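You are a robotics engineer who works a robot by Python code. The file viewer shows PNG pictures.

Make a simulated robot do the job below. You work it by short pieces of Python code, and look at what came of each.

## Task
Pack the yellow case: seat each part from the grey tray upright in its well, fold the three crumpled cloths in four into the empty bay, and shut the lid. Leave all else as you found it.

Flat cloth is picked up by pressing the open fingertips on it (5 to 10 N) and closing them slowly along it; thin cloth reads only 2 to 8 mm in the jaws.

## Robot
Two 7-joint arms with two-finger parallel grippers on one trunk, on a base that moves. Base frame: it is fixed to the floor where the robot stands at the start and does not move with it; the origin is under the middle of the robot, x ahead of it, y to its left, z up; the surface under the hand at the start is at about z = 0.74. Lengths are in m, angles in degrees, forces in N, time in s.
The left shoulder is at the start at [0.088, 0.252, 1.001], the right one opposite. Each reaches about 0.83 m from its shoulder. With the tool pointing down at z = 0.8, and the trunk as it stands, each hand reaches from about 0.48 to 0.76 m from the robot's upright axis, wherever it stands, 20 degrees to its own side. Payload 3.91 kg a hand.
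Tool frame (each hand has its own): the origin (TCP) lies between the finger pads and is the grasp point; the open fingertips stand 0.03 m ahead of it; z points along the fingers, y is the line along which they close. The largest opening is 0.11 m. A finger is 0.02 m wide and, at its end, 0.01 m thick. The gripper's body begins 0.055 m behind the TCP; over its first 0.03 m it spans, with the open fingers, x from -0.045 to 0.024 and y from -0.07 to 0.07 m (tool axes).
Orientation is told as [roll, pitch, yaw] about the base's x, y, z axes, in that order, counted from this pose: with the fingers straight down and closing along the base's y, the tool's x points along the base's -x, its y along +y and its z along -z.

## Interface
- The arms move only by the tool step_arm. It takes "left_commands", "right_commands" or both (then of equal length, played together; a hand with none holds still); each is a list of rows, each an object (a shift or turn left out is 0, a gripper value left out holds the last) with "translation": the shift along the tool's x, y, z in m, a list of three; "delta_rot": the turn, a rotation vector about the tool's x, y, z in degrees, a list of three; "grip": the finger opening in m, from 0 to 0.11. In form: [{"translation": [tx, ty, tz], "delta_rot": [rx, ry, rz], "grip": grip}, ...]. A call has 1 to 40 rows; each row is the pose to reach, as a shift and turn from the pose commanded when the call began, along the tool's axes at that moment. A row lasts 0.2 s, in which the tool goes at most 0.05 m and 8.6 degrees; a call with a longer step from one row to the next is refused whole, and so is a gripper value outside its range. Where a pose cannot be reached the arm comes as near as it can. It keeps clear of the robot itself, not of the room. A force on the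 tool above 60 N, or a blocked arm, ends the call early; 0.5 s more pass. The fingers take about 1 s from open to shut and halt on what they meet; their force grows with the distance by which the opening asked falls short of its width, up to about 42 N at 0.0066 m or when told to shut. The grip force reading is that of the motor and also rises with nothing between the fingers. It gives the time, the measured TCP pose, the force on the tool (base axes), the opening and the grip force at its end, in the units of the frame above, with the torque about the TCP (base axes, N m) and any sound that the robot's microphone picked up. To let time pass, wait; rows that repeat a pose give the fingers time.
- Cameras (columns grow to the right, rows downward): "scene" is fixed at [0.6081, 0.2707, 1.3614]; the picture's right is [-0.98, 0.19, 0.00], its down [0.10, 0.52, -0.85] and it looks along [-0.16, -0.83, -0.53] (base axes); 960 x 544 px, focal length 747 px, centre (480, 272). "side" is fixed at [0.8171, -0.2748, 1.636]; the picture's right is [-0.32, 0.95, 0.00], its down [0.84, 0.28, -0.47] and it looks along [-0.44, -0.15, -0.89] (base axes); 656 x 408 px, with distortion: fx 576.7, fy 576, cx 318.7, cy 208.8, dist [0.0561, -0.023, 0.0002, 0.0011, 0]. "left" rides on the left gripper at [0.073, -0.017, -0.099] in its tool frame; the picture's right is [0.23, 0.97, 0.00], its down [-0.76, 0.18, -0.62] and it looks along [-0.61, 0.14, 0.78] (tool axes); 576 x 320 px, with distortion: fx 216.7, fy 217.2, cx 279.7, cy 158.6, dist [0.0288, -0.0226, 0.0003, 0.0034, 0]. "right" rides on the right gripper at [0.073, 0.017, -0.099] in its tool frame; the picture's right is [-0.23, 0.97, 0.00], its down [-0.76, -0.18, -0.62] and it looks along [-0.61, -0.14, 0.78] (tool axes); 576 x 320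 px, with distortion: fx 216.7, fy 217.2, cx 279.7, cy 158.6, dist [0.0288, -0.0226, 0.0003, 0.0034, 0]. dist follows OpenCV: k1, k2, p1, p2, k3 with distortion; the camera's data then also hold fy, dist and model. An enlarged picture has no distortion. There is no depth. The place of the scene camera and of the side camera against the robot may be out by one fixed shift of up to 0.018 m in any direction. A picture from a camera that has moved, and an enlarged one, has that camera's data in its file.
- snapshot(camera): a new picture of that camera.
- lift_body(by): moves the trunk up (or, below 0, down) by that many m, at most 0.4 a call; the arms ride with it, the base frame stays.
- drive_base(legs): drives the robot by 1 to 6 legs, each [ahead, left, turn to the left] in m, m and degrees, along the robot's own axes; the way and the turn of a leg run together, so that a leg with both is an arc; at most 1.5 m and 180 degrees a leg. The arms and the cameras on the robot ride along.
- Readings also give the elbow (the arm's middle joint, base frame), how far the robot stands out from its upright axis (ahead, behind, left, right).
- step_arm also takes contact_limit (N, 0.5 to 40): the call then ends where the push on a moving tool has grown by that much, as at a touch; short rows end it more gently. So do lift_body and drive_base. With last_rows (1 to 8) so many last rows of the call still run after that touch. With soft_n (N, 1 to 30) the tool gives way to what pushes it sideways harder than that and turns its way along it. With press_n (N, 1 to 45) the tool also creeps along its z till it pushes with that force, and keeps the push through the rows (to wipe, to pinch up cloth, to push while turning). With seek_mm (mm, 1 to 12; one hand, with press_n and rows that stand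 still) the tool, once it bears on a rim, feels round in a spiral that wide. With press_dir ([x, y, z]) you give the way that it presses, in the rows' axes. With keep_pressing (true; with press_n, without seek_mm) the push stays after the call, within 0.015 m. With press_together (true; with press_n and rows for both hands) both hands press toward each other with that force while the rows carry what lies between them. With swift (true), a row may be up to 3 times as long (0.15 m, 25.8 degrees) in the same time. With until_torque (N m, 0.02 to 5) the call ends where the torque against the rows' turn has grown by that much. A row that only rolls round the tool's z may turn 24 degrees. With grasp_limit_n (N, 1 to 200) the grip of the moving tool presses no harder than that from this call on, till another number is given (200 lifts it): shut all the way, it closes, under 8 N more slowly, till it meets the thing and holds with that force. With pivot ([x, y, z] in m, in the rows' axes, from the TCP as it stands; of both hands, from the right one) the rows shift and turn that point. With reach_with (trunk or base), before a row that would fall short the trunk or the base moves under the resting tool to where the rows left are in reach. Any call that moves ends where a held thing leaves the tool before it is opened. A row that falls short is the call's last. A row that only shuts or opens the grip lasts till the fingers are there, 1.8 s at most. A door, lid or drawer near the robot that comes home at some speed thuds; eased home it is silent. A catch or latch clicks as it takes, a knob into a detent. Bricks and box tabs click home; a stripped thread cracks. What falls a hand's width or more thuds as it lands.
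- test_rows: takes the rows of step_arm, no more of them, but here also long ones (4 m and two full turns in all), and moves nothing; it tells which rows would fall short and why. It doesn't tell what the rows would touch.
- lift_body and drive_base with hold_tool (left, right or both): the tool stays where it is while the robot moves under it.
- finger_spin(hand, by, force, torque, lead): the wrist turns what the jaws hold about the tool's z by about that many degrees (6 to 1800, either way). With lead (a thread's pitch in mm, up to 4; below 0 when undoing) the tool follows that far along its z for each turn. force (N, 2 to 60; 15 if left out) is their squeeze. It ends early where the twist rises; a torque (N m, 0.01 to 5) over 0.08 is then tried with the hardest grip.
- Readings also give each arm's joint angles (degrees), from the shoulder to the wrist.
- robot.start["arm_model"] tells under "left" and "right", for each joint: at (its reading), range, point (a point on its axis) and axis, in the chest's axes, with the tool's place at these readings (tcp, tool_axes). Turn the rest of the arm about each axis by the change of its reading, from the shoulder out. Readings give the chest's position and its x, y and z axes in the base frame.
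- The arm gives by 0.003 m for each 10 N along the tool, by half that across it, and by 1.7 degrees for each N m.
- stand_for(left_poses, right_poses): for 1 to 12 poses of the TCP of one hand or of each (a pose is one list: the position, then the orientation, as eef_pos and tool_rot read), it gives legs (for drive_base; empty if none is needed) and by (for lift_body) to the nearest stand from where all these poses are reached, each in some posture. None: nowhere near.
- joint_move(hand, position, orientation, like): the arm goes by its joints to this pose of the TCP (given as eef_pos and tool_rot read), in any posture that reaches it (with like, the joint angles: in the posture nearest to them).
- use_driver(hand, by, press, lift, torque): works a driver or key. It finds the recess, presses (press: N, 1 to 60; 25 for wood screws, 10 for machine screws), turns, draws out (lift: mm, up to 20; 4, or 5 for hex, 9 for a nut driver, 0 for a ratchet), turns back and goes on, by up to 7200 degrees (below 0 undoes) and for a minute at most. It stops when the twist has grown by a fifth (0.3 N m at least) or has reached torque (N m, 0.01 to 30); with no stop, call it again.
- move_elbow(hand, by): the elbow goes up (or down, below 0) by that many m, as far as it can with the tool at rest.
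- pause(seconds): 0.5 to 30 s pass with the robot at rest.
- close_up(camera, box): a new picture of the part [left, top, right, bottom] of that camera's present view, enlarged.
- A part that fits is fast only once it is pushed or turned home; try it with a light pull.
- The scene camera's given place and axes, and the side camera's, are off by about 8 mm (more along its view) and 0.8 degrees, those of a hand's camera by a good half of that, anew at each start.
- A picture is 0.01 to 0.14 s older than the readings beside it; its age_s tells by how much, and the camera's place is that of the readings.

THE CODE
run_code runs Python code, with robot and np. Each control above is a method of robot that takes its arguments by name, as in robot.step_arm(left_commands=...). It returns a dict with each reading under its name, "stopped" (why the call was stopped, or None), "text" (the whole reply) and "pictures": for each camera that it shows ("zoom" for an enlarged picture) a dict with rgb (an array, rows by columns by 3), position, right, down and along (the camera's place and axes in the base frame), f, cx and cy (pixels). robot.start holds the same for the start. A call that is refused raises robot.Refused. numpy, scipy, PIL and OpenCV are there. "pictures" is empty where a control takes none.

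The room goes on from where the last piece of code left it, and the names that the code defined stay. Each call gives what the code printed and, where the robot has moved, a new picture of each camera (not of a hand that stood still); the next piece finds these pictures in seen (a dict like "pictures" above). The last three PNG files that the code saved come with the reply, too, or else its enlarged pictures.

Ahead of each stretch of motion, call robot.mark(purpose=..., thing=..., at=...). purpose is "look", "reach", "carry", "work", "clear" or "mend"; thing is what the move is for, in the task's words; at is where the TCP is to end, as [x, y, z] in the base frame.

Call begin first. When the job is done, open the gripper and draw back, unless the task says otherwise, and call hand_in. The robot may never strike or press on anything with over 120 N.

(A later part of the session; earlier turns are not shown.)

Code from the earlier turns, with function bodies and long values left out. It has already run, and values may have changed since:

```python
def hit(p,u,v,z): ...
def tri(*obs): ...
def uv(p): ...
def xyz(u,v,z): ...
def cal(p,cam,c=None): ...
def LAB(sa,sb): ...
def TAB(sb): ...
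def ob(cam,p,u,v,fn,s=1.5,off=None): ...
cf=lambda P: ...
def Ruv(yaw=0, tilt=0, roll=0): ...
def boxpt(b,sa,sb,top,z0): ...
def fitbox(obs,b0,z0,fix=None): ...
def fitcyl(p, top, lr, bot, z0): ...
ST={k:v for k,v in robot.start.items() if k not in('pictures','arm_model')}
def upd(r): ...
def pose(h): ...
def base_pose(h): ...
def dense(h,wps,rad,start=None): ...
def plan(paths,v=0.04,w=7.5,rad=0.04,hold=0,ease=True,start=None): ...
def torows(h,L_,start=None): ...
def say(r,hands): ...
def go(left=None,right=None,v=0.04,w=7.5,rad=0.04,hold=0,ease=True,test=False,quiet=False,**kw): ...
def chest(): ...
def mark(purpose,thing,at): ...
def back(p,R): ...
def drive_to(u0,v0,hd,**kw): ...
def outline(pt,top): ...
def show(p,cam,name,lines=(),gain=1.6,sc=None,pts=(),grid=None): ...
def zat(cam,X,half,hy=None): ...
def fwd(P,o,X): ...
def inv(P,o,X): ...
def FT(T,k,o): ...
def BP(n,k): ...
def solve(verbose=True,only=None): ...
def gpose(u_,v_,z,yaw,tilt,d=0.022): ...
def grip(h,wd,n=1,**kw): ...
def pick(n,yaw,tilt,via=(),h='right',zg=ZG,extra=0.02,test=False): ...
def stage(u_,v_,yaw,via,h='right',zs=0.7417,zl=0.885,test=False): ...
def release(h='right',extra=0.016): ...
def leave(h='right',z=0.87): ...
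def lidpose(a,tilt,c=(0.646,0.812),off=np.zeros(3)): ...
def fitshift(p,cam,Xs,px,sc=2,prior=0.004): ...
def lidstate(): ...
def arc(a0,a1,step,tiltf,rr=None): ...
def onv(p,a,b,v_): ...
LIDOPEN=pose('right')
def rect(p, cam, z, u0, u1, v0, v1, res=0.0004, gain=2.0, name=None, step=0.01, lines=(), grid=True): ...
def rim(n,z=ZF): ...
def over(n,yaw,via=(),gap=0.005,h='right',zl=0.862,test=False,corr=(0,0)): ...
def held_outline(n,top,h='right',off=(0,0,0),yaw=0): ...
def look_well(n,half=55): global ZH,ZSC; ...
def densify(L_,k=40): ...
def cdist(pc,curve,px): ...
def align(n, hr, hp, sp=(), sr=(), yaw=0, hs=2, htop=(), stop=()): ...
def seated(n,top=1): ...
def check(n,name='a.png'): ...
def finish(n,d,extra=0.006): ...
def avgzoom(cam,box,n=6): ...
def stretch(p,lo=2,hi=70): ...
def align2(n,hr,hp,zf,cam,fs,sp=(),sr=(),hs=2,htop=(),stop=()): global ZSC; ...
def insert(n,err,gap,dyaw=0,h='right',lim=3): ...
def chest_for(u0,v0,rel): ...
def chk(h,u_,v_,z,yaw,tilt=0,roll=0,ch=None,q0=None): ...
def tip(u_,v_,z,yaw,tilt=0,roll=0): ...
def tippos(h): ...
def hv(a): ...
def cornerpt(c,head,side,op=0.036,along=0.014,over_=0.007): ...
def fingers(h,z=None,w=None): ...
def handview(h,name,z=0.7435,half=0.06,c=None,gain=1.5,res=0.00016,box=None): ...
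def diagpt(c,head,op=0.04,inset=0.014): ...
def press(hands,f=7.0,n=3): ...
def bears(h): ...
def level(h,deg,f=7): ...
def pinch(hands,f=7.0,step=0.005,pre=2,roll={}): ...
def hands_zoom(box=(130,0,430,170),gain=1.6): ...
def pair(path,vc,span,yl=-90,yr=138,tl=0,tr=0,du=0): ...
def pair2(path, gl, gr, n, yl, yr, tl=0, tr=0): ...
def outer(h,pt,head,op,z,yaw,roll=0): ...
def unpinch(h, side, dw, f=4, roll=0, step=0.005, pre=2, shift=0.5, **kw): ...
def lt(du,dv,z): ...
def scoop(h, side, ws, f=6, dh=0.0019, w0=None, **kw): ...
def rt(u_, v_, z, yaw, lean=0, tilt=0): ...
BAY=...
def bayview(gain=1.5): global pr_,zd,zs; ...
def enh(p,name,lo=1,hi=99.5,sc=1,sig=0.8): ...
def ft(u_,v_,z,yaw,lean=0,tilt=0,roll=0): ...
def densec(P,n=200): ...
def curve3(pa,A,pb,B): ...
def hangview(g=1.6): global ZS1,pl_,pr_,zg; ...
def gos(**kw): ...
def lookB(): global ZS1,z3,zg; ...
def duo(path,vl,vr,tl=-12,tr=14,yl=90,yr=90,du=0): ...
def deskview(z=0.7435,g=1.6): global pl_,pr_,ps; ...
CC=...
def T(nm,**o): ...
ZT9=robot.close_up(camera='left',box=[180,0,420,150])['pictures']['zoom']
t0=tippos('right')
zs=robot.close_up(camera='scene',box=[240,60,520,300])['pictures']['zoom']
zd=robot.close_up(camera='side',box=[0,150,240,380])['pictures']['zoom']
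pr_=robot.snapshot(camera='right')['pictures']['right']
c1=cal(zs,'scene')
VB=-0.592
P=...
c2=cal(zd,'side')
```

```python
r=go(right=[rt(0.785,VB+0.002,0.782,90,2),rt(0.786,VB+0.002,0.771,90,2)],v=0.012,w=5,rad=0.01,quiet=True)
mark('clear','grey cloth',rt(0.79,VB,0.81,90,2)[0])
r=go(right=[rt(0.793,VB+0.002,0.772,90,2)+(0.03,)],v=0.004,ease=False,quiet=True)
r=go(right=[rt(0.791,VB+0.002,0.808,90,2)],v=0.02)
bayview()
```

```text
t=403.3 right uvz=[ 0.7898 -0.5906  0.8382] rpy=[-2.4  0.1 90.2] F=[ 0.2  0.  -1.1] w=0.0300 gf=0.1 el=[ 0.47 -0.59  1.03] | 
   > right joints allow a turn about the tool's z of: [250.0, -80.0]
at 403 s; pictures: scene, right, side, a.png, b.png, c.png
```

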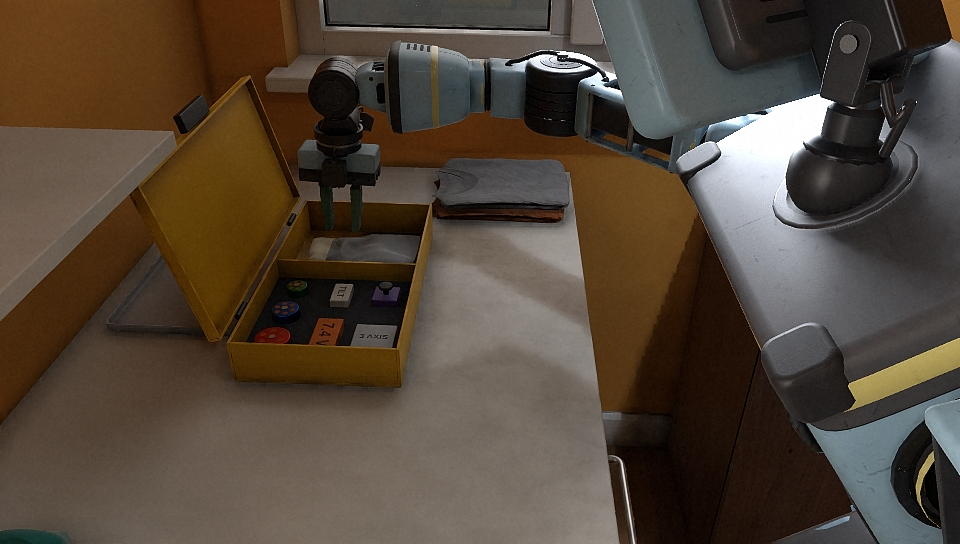

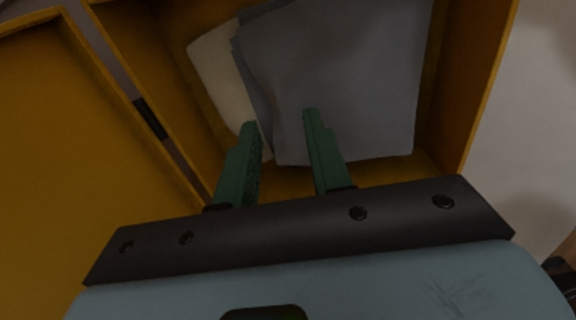

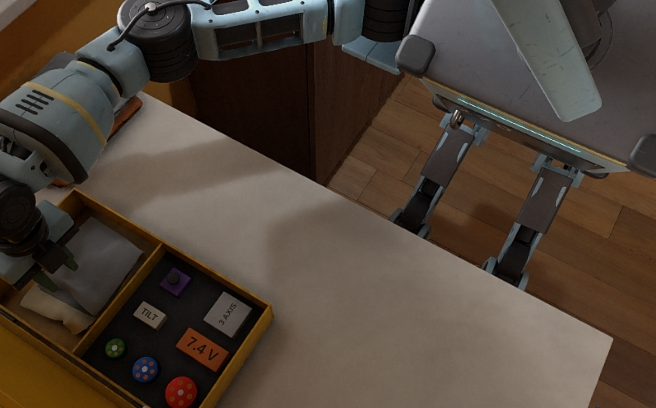

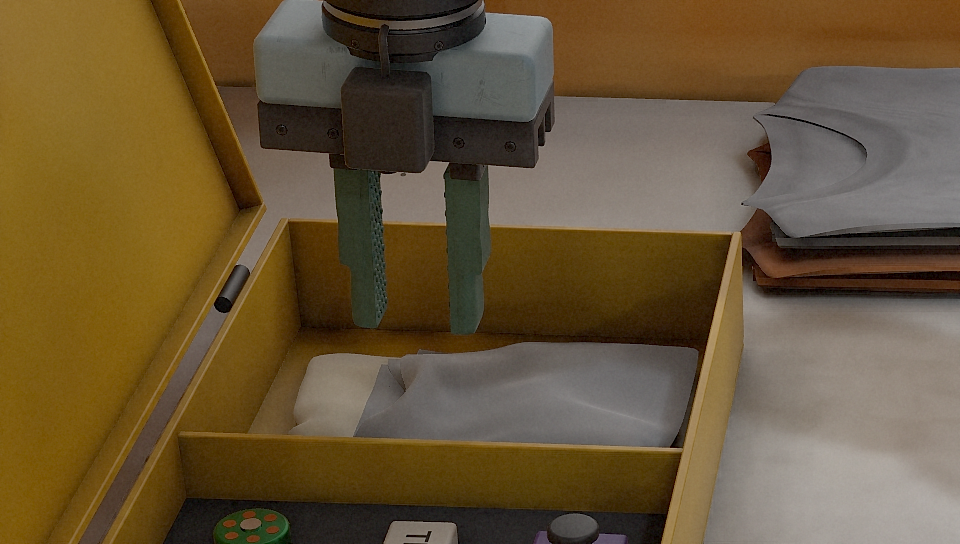

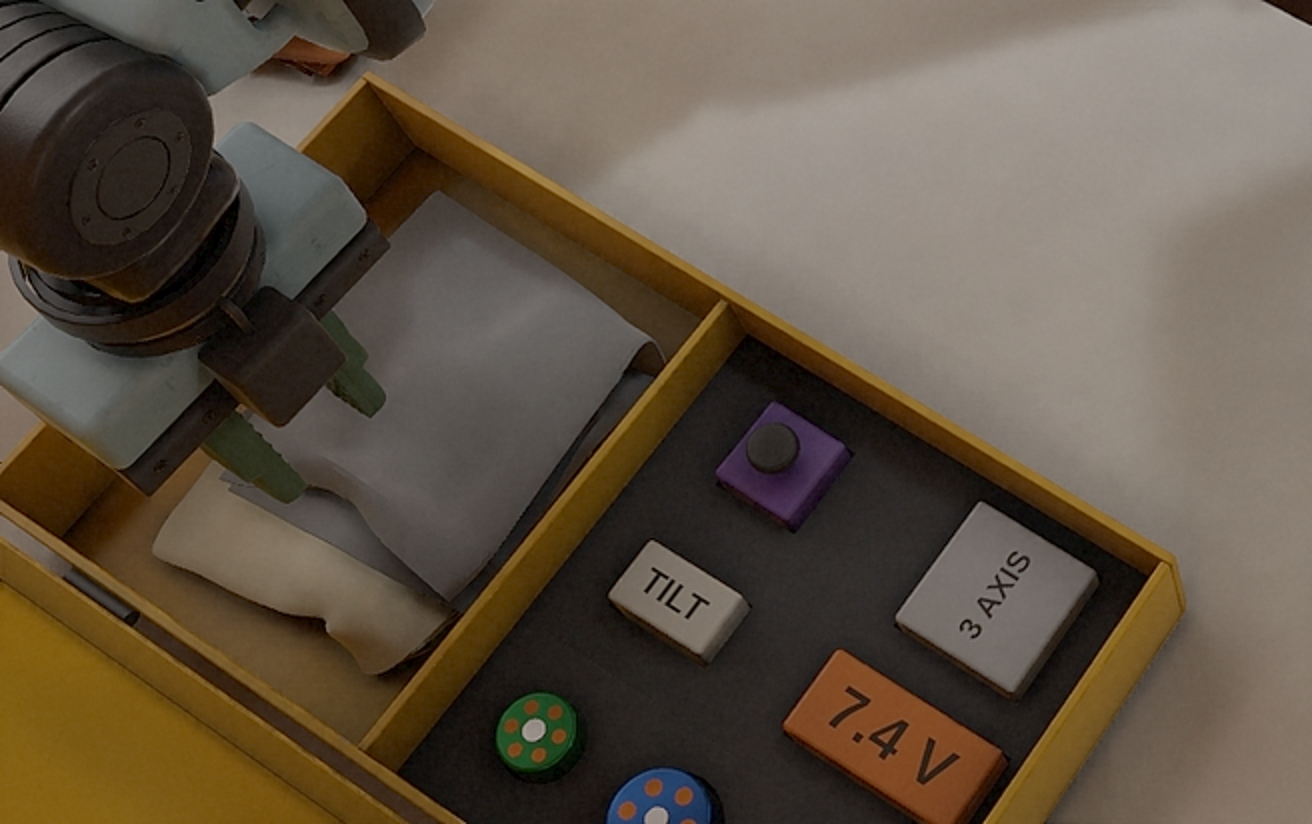

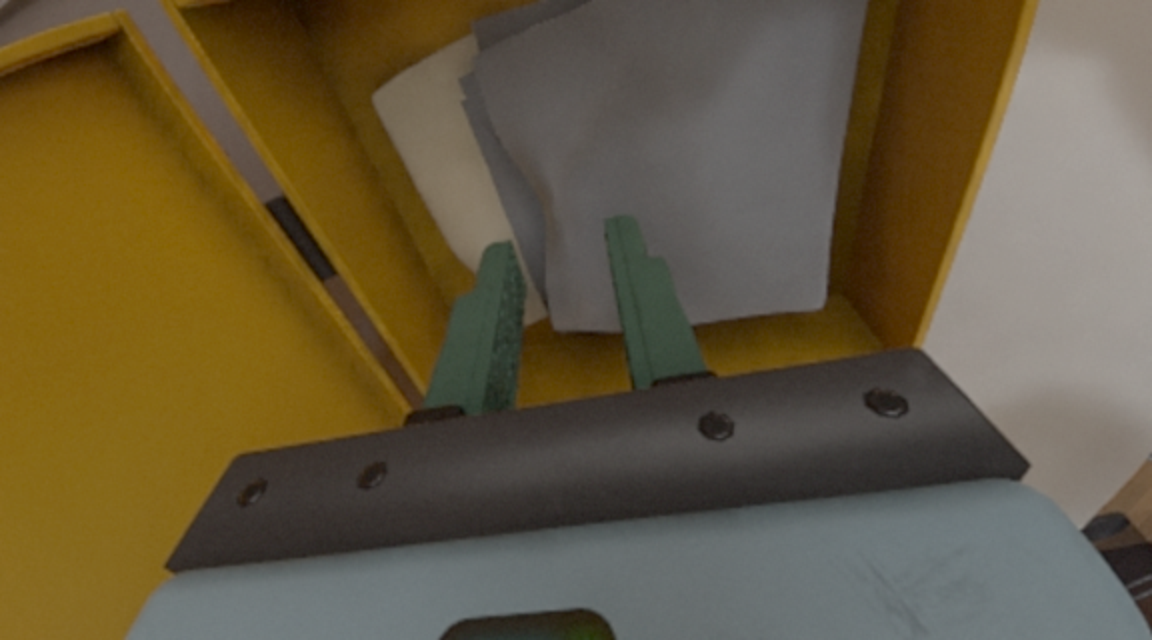

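```python
mark('work','grey cloth',rt(0.727,-0.57,0.768,90,0)[0])
r=go(right=[rt(0.745,-0.575,0.812,90,0)+(0.06,),rt(0.727,-0.57,0.80,90,0),rt(0.727,-0.57,0.767,90,0)],v=[0.025,0.02,0.012],rad=0.01)
ZTa=robot.close_up(camera='left',box=[235,10,345,100])['pictures']['zoom'];enh(ZTa,'a.png',sc=2,hi=92)
CC['9']=cal(ZT9,'left')
tp=T('tip',p9=(482,372),p5=(808,572),p7=(810,550),p1=(885,240))
for k,pt in(('5',(808,572)),('7',(810,550)),('1',(885,240)),('2',(452,82))): print(k,uv(tri((CC['9'],241,186),(CC[k],pt[0]/2,pt[1]/2))[0]))
T('peak',p9=(505,97),p1=(742,370),p7=(622,425),p5=(680,472))
print('wall edge');curve3(CC['9'],np.array([(510,335),(532,285),(538,220),(527,155)])/2,CC['1'],np.array([(890,245),(830,280),(790,325),(742,370)])/2)
for p in[(482,372),(385,205),(520,342),(640,275),(570,245),(620,130)]: print(p,uv(hit(CC['9'],p[0]/2,p[1]/2,0.742)))
```

```text
t=404.9 right uvz=[ 0.7268 -0.5693  0.7972] rpy=[ 0.1 -0.2 90.2] F=[-0.1  0.3  0. ] w=0.0600 gf=0.0 el=[ 0.43 -0.63  1.01] | 
   > right joints allow a turn about the tool's z of: [240.0, -100.0]
tip [0.9233 0.1022 0.7486] [0.0016, 0.0021, 0.0009, 0.0026]
5 [0.9219 0.1033 0.7532]
7 [0.9232 0.1019 0.7506]
1 [0.9254 0.1    0.7453]
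2 [0.923  0.1018 0.748 ]
peak [0.9633 0.0696 0.7638] [0.0027, 0.0018, 0.0001, 0.0019]
wall edge
[255.  167.5] [0.9264 0.0929 0.7533] 0.0001
[266.  142.5] [0.9305 0.0858 0.7602] 0.0
[269. 110.] [0.9394 0.0789 0.7649] 0.0001
[263.5  77.5] [0.9521 0.0722 0.7654] 0.0
(482, 372) [0.9268 0.0977 0.742 ]
(385, 205) [0.9706 0.0926 0.742 ]
(520, 342) [0.9282 0.0861 0.742 ]
(640, 275) [0.9271 0.0516 0.742 ]
(570, 245) [0.9415 0.0615 0.742 ]
(620, 130) [0.9597 0.0322 0.742 ]
at 405 s; pictures: scene, right, side, a.png
```

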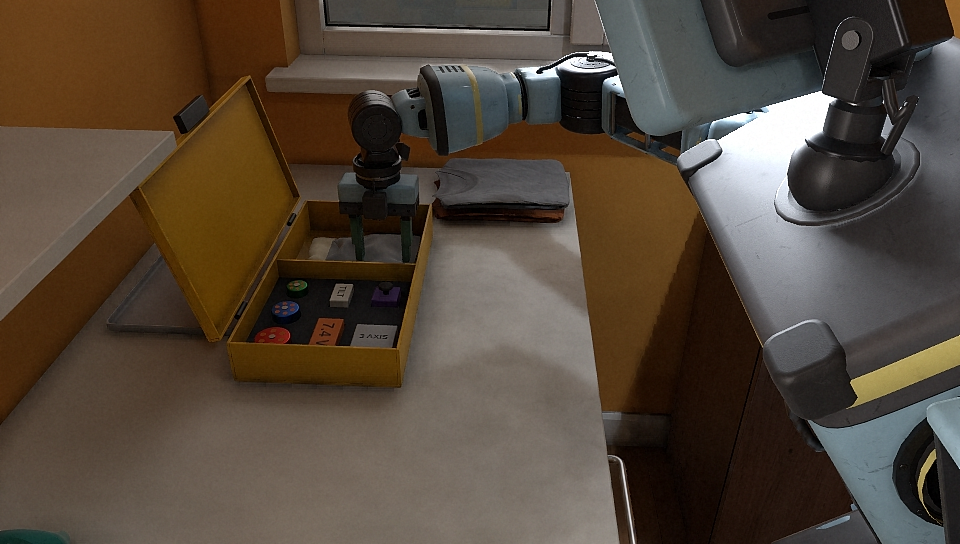

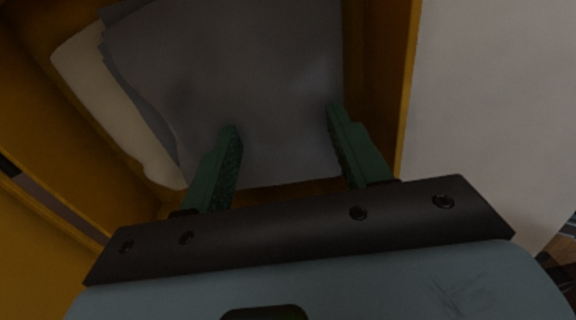

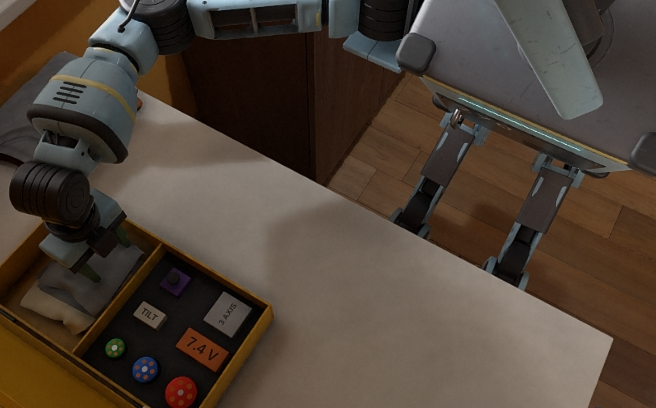

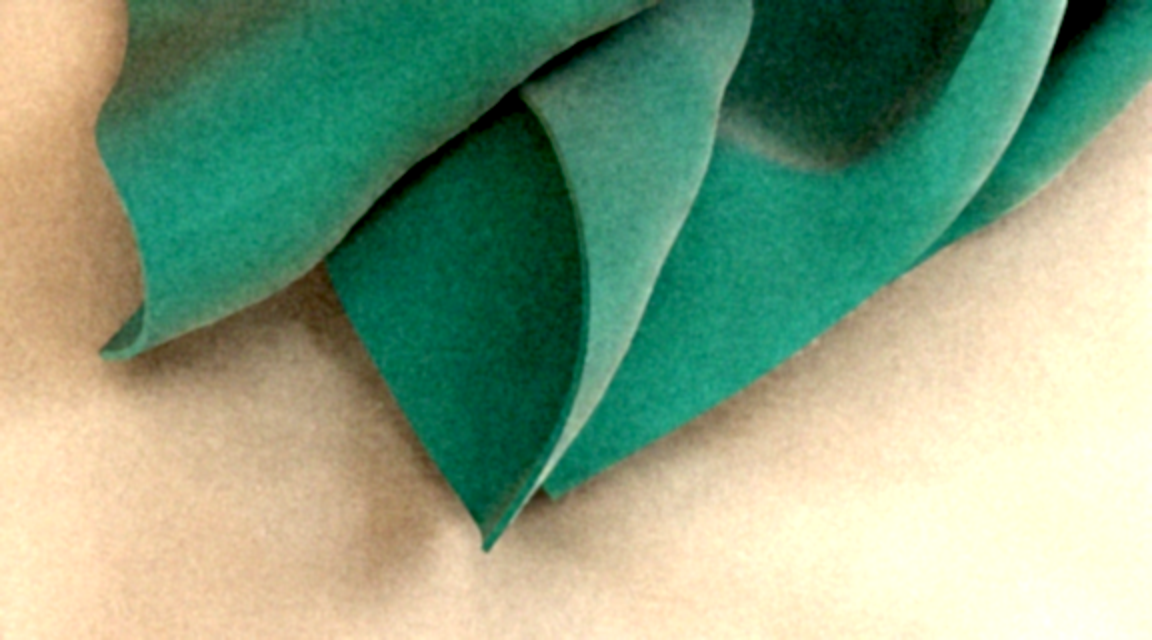

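```python
for h in ['left','right']:
    print(h, np.round(uv(tippos(h)),4))
print(LIDOPEN)
print(list(ST.keys()) if isinstance(ST,dict) else type(ST))
```

```text
left [0.833  0.3264 0.7956]
right [ 0.8338 -0.3962  0.7672]
(array([ 0.8122, -0.6875,  1.0446]), array([[-0.9748,  0.213 ,  0.0665],
       [ 0.2125,  0.977 , -0.0145],
       [-0.068 ,  0.    , -0.9977]]))
['stopped', 'text', 't', 'left_eef_pos', 'left_tool_rot', 'left_force', 'left_moment', 'left_gripper_width', 'left_grip_force', 'left_joint angles', 'left_elbow', 'right_eef_pos', 'right_tool_rot', 'right_force', 'right_moment', 'right_gripper_width', 'right_grip_force', 'right_joint angles', 'right_elbow', 'trunk travel left (down, up)', 'robot x, y, heading', 'stands out', 'chest position', 'chest axes', "left joints allow a turn about the tool's z of", "right joints allow a turn about the tool's z of", 'left_mean force', 'right_mean force', 'stopped in row 5 (right hand)', 'stopped in row 4 (right hand)', 'stopped in row 3 (right hand)', 'stopped in row 7 (right hand)', 'stopped in row 8 (right hand)', 'stopped in row 9 (right hand)', 'stopped in row 10 (right hand)', 'stopped in row 4 (left hand)', 'right hand out of reach, approached as far as the arm can']
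at 405 s; pictures: none, as the robot has not moved
```

```python
for h in ['left','right']:
    print(h, np.round(tippos(h),4))
```

```text
left [0.8842 0.1361 0.7956]
right [ 0.7268 -0.5691  0.7672]
at 405 s; pictures: none, as the robot has not moved
```

```python
pl_=robot.snapshot(camera='left')['pictures']['left'];show(pl_,'left','a.png')
ps_=robot.snapshot(camera='scene')['pictures']['scene'];show(ps_,'scene','b.png',gain=1.3)
pd_=robot.snapshot(camera='side')['pictures']['side'];show(pd_,'side','c.png',gain=1.3)
```

```text
at 405 s; pictures: a.png, b.png, c.png
```

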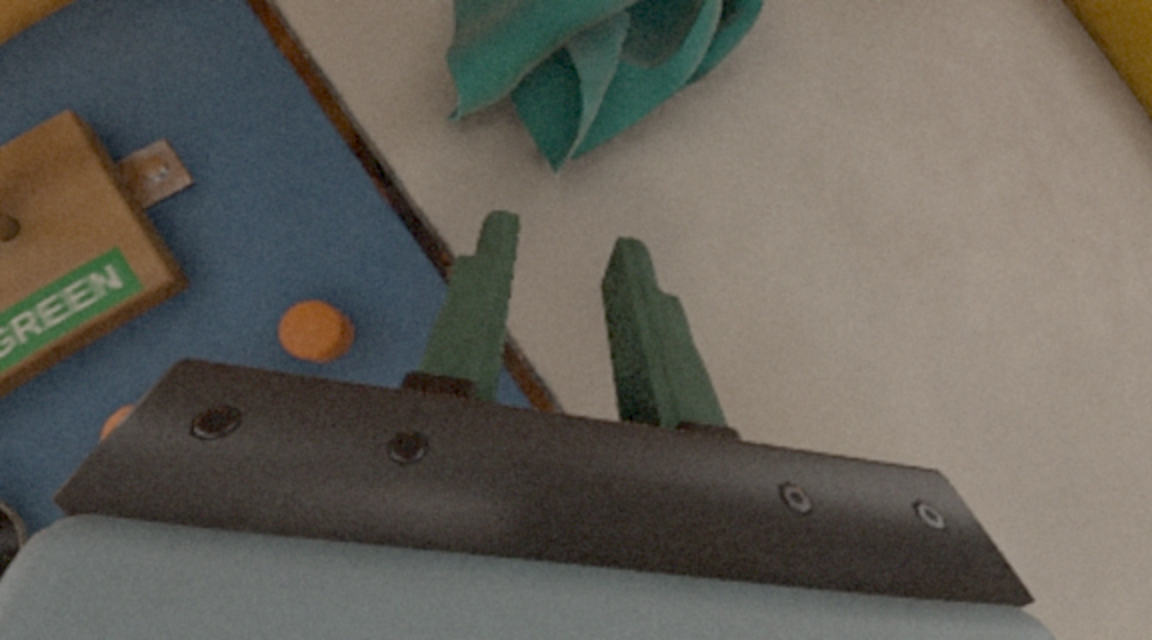

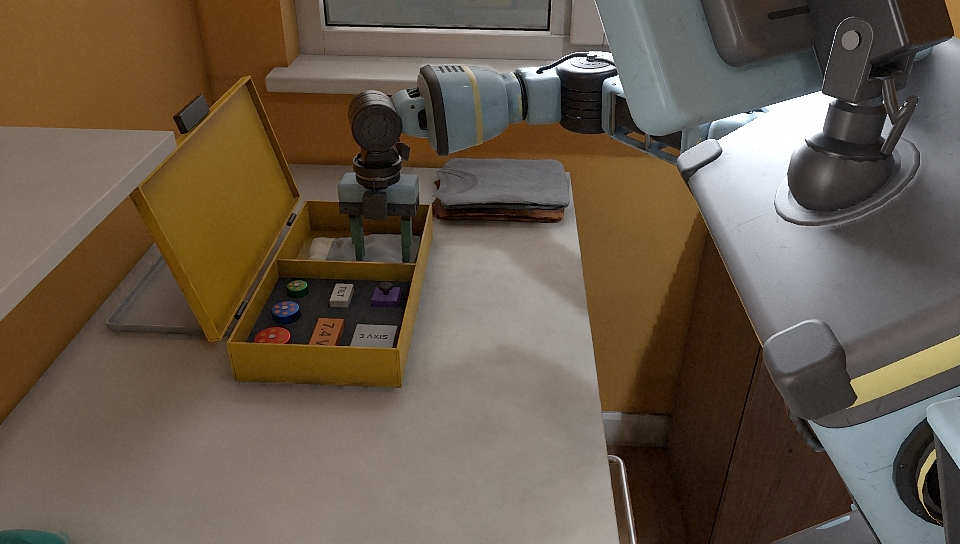

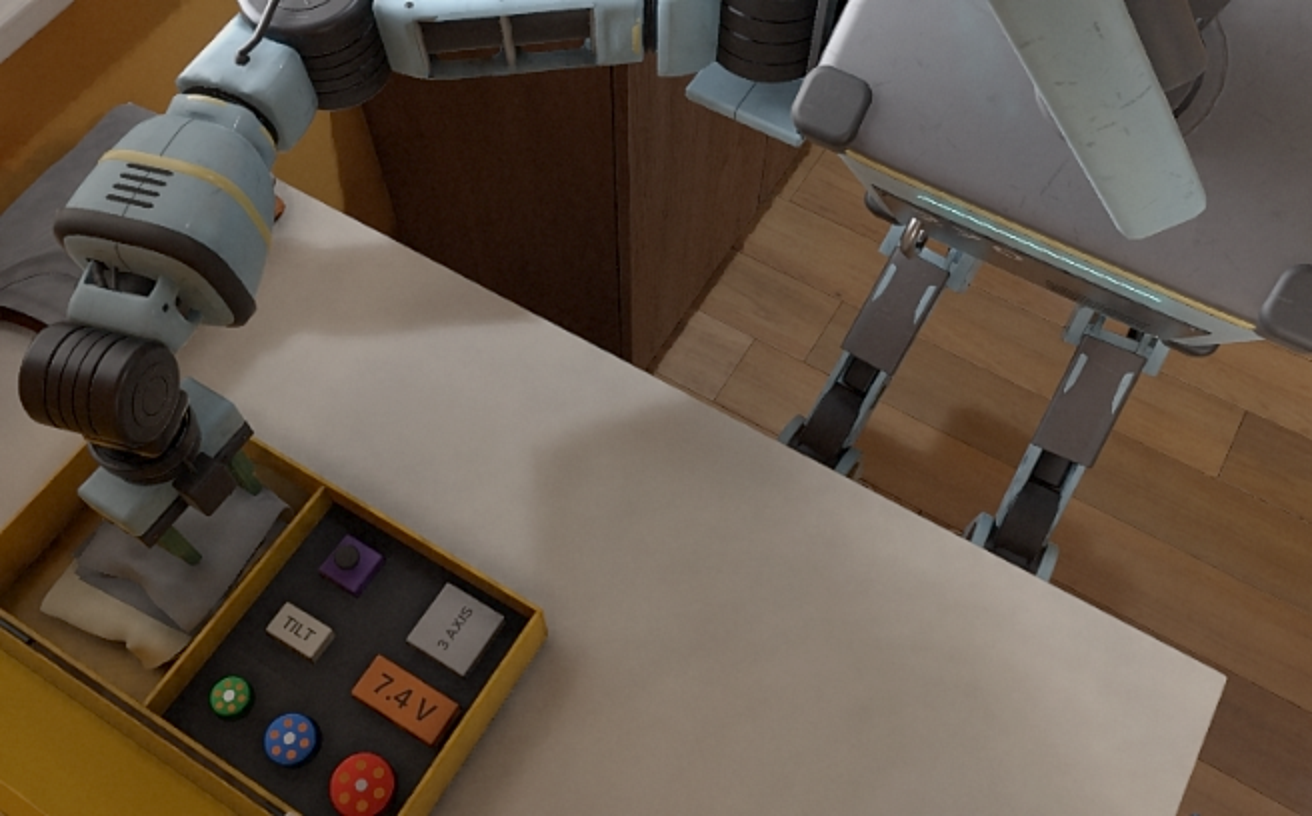

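```python
zt=robot.close_up(camera='left',box=[215,0,385,125])['pictures']['zoom']
def fingerbox(p,R,op):
    L=[]
    for s in(-1,1):
        c=[p+R@np.array([a*0.01,s*(op/2+b*0.01),0.03]) for a,b in[(-1,0),(1,0),(1,1),(-1,1),(-1,0)]]
        L.append(np.array(c))
    return L
P=tip(0.935,0.095,0.751,135,-50)
cur=pose('left')
pts=[xyz(*q) for q in [(0.923,0.102,0.748),(0.926,0.093,0.753),(0.9305,0.086,0.760),(0.939,0.079,0.765),(0.952,0.072,0.765),(0.963,0.070,0.764),(0.928,0.086,0.742)]]
show(zt,'left','a.png',lines=fingerbox(*P,0.03)+fingerbox(*cur,0.03),pts=pts,gain=1.8,sc=2)
enh(zt,'b.png',sc=2)
print(zt['rgb'].shape)
R=P[1];print('tool x',uv(R[:,0]),'y',uv(R[:,1]),'z',uv(R[:,2]))
```

```text
(320, 576, 3)
tool x [ 0.4545 -0.4545  0.766 ] y [-0.7071 -0.7071  0.    ] z [ 0.5417 -0.5417 -0.6428]
at 405 s; pictures: a.png, b.png
```

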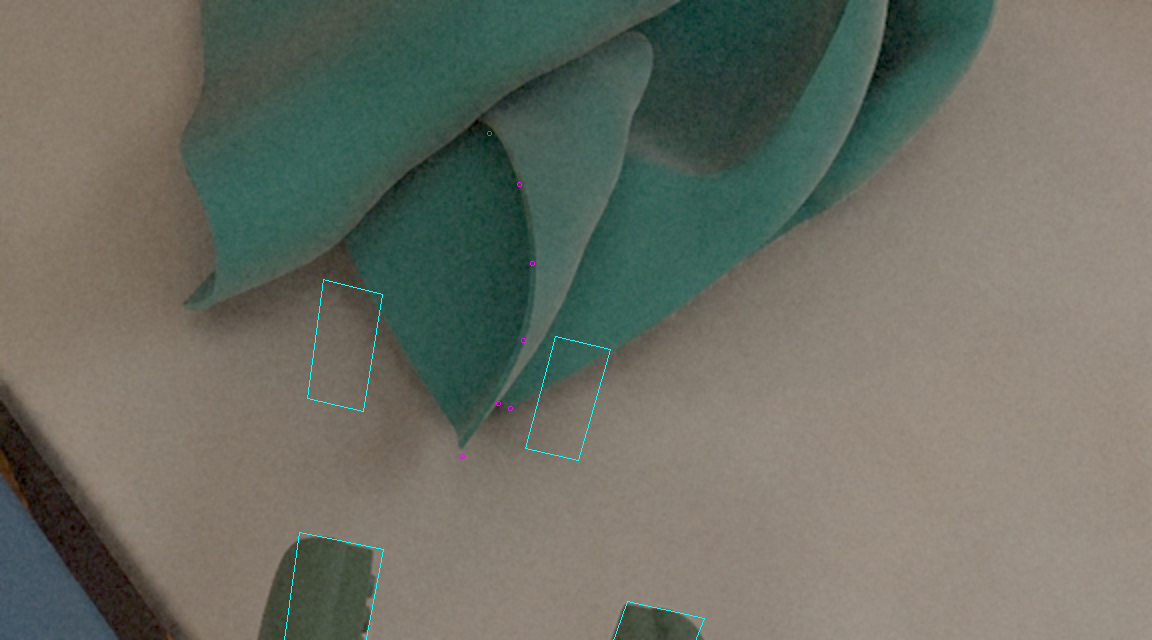

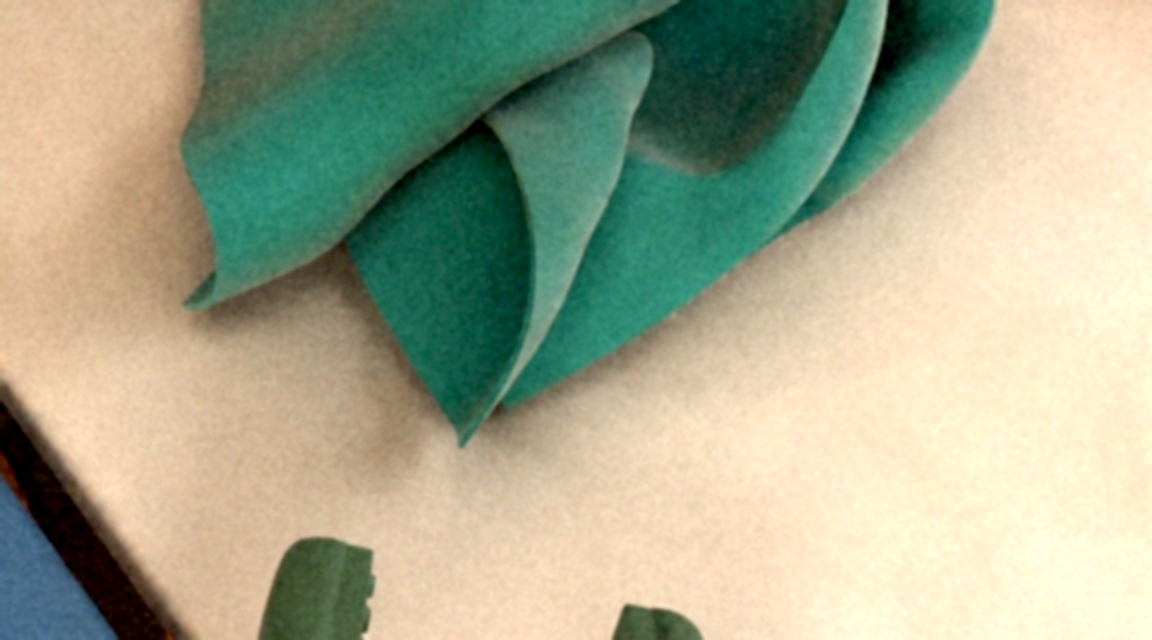

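```python
G=(0.9364,0.0801,0.7515)
PG=tip(*G,135,-50)
pre=(PG[0]-0.018*PG[1][:,2]+np.array([0,0,0.003]),PG[1],0.020)
mark('reach','teal cloth',PG[0])
r=gos(left=[pre],right=[tip(0.727,-0.569,0.86,90,0),tip(0.68,-0.40,0.90,90,28),tip(0.655,-0.24,0.915,90,55)+(0.045,)])
zt=robot.close_up(camera='left',box=[215,10,385,135])['pictures']['zoom']
show(zt,'left','a.png',lines=fingerbox(*PG,0.02)+fingerbox(*pose('left'),0.02),pts=pts,gain=1.8,sc=2)
```

```text
12 rows: every row is in reach
t=407.7 left uvz=[0.9105 0.1062 0.7854] rpy=[ -0.4  50.  134.8] F=[0.4 0.5 0.7] w=0.0198 gf=0.1 el=[0.51 0.29 0.92] | right uvz=[ 0.6567 -0.264   0.9322] rpy=[  0.3 -54.8  89.4] F=[-0.1 -0.3 -0.7] w=0.0448 gf=0.1 el=[ 0.43 -0.63  1.01] | 
   > left joints allow a turn about the tool's z of: [310.0, -20.0] / right joints allow a turn about the tool's z of: [250.0, -130.0]
at 408 s; pictures: scene, right, left, side, a.png
```

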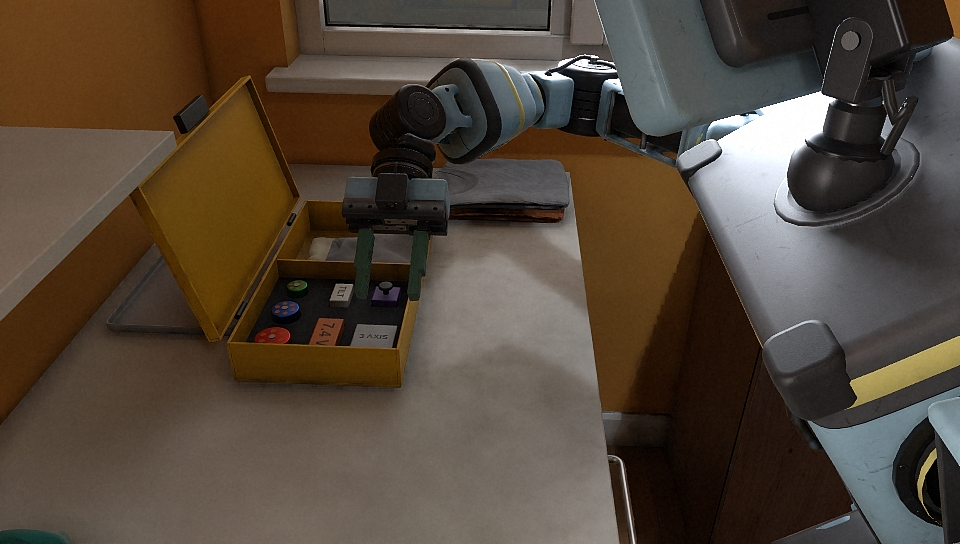

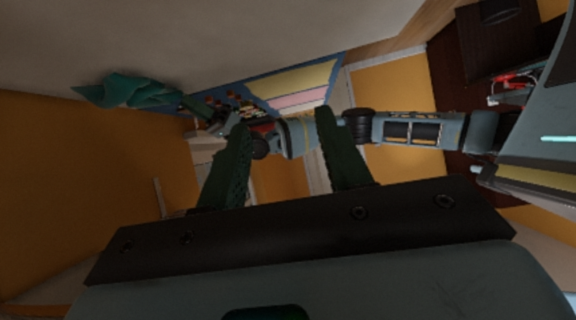

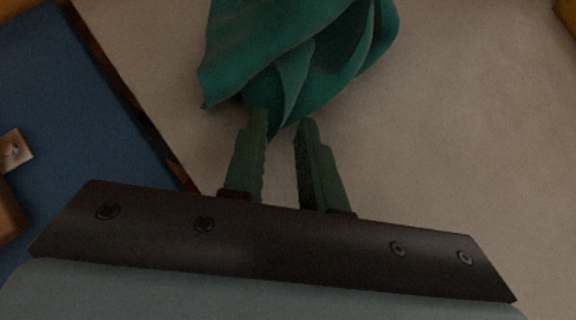

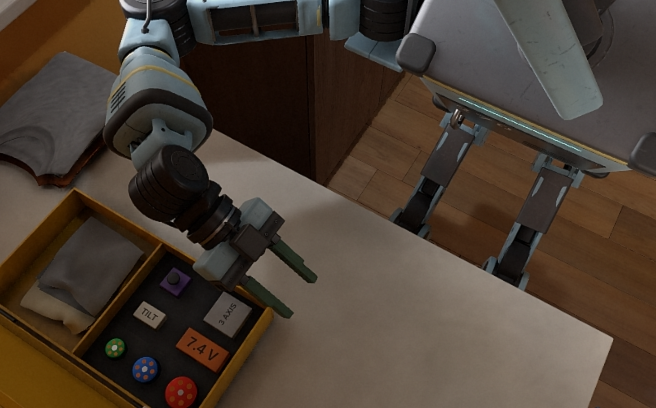

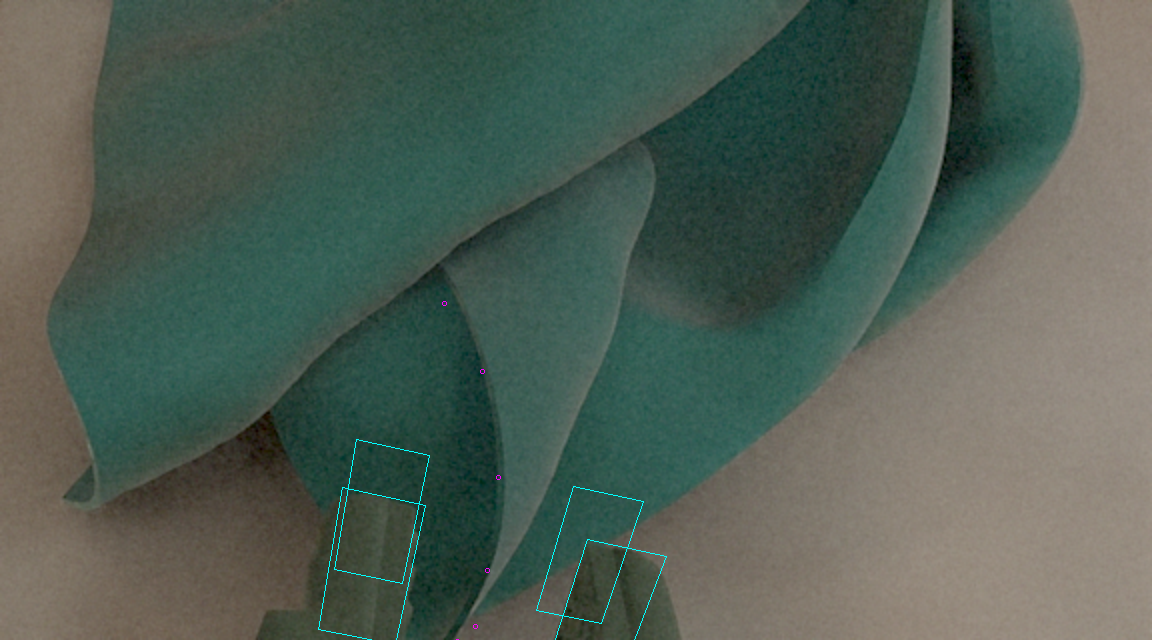

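```python
G=(0.9375,0.0795,0.7515)
PG=tip(*G,135,-50)
r=go(left=[PG],v=0.012)
r=upd(robot.step_arm(left_commands=[{'grip':0.012},{'grip':0.0},{'grip':0.0}],grasp_limit_n=200));say(r,['left'])
zt=robot.close_up(camera='left',box=[195,20,385,160])['pictures']['zoom']
enh(zt,'a.png',sc=2)
```

```text
t=408.5 left uvz=[0.9208 0.0952 0.7703] rpy=[  0.7  50.1 135.5] F=[0.8 0.7 1. ] w=0.0198 gf=0.0 el=[0.52 0.27 0.91] | 
   > left joints allow a turn about the tool's z of: [310.0, -30.0]
t=409.9 left uvz=[0.9207 0.0952 0.7704] rpy=[  0.7  50.1 135.5] F=[0.6 0.4 0.9] w=0.0019 gf=41.9 el=[0.52 0.27 0.91] | 
   > left joints allow a turn about the tool's z of: [310.0, -30.0]
at 410 s; pictures: scene, left, side, a.png
```

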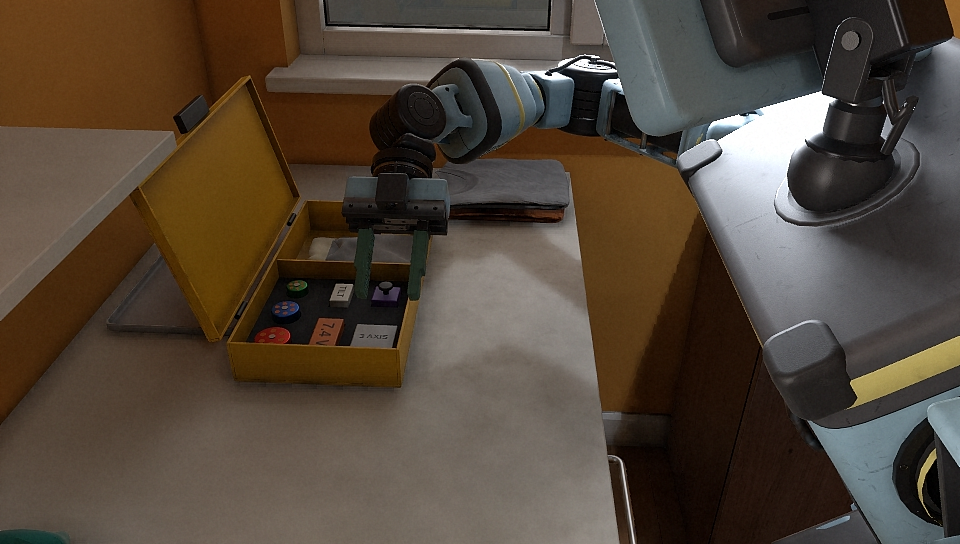

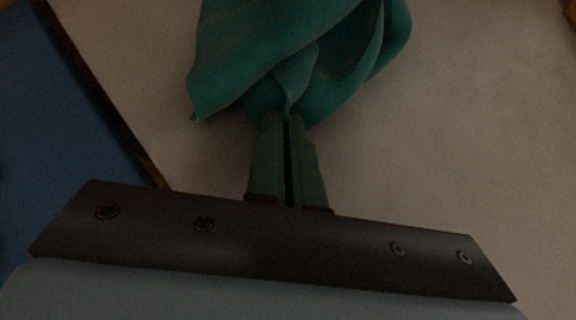

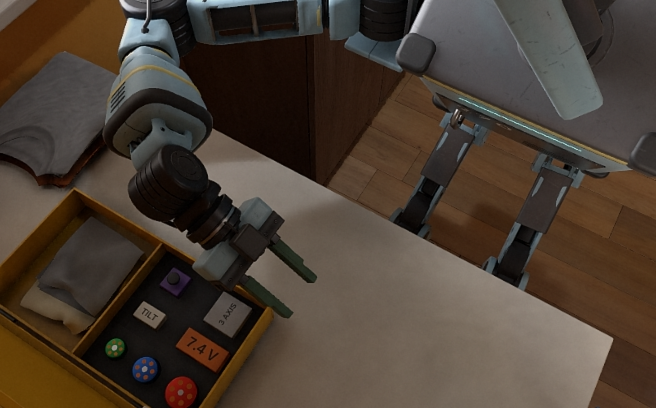

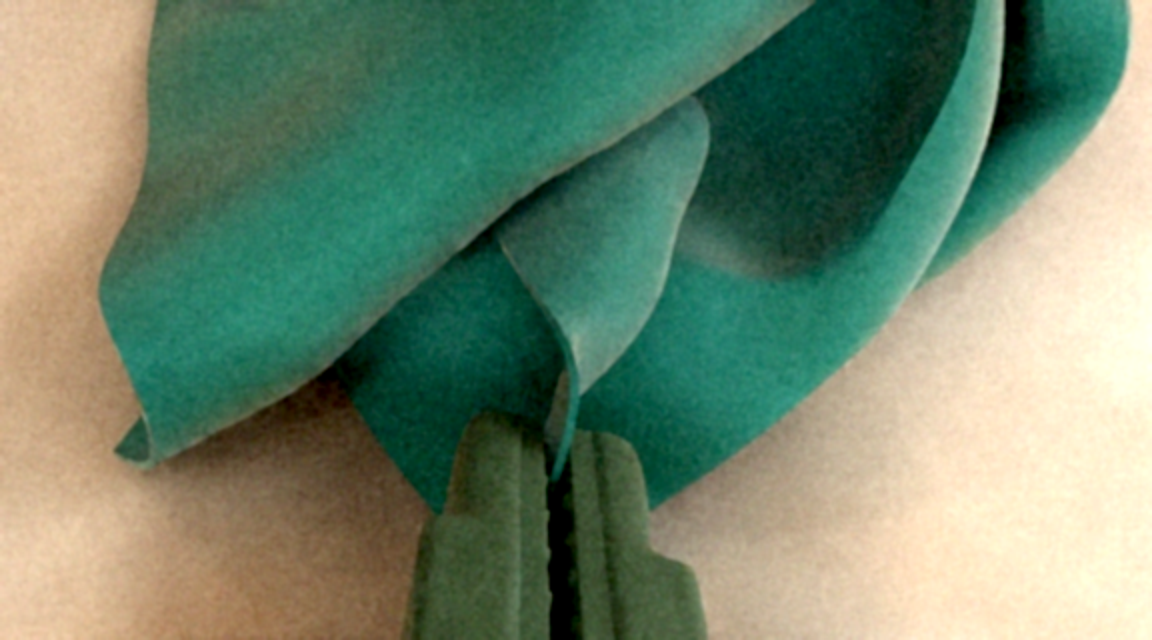

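```python
E=tip(0.66,-0.02,1.13,90,-8)
mark('carry','teal cloth',E[0])
r=gos(left=[tip(0.895,0.08,0.82,132,-48),tip(0.77,0.045,0.95,112,-33),tip(0.675,-0.01,1.08,94,-14),E],v=0.035)
r=upd(robot.pause(seconds=1.5));say(r,['left'])
hangview()
```

```text
16 rows: every row is in reach
t=413.5 left uvz=[ 0.6607 -0.017   1.16  ] rpy=[-0.1  7.8 90.2] F=[ 0.4 -0.1  0.4] w=0.0019 gf=42.3 el=[0.51 0.22 1.18] | 
   > left joints allow a turn about the tool's z of: [320.0, -20.0]
t=415.0 left uvz=[ 0.6609 -0.0169  1.1595] rpy=[-0.1  7.8 90.2] F=[ 0.4 -0.1  0.3] w=0.0019 gf=42.1 el=[0.51 0.22 1.18] |
at 416 s; pictures: scene, left, side, a.png, b.png, c.png
```

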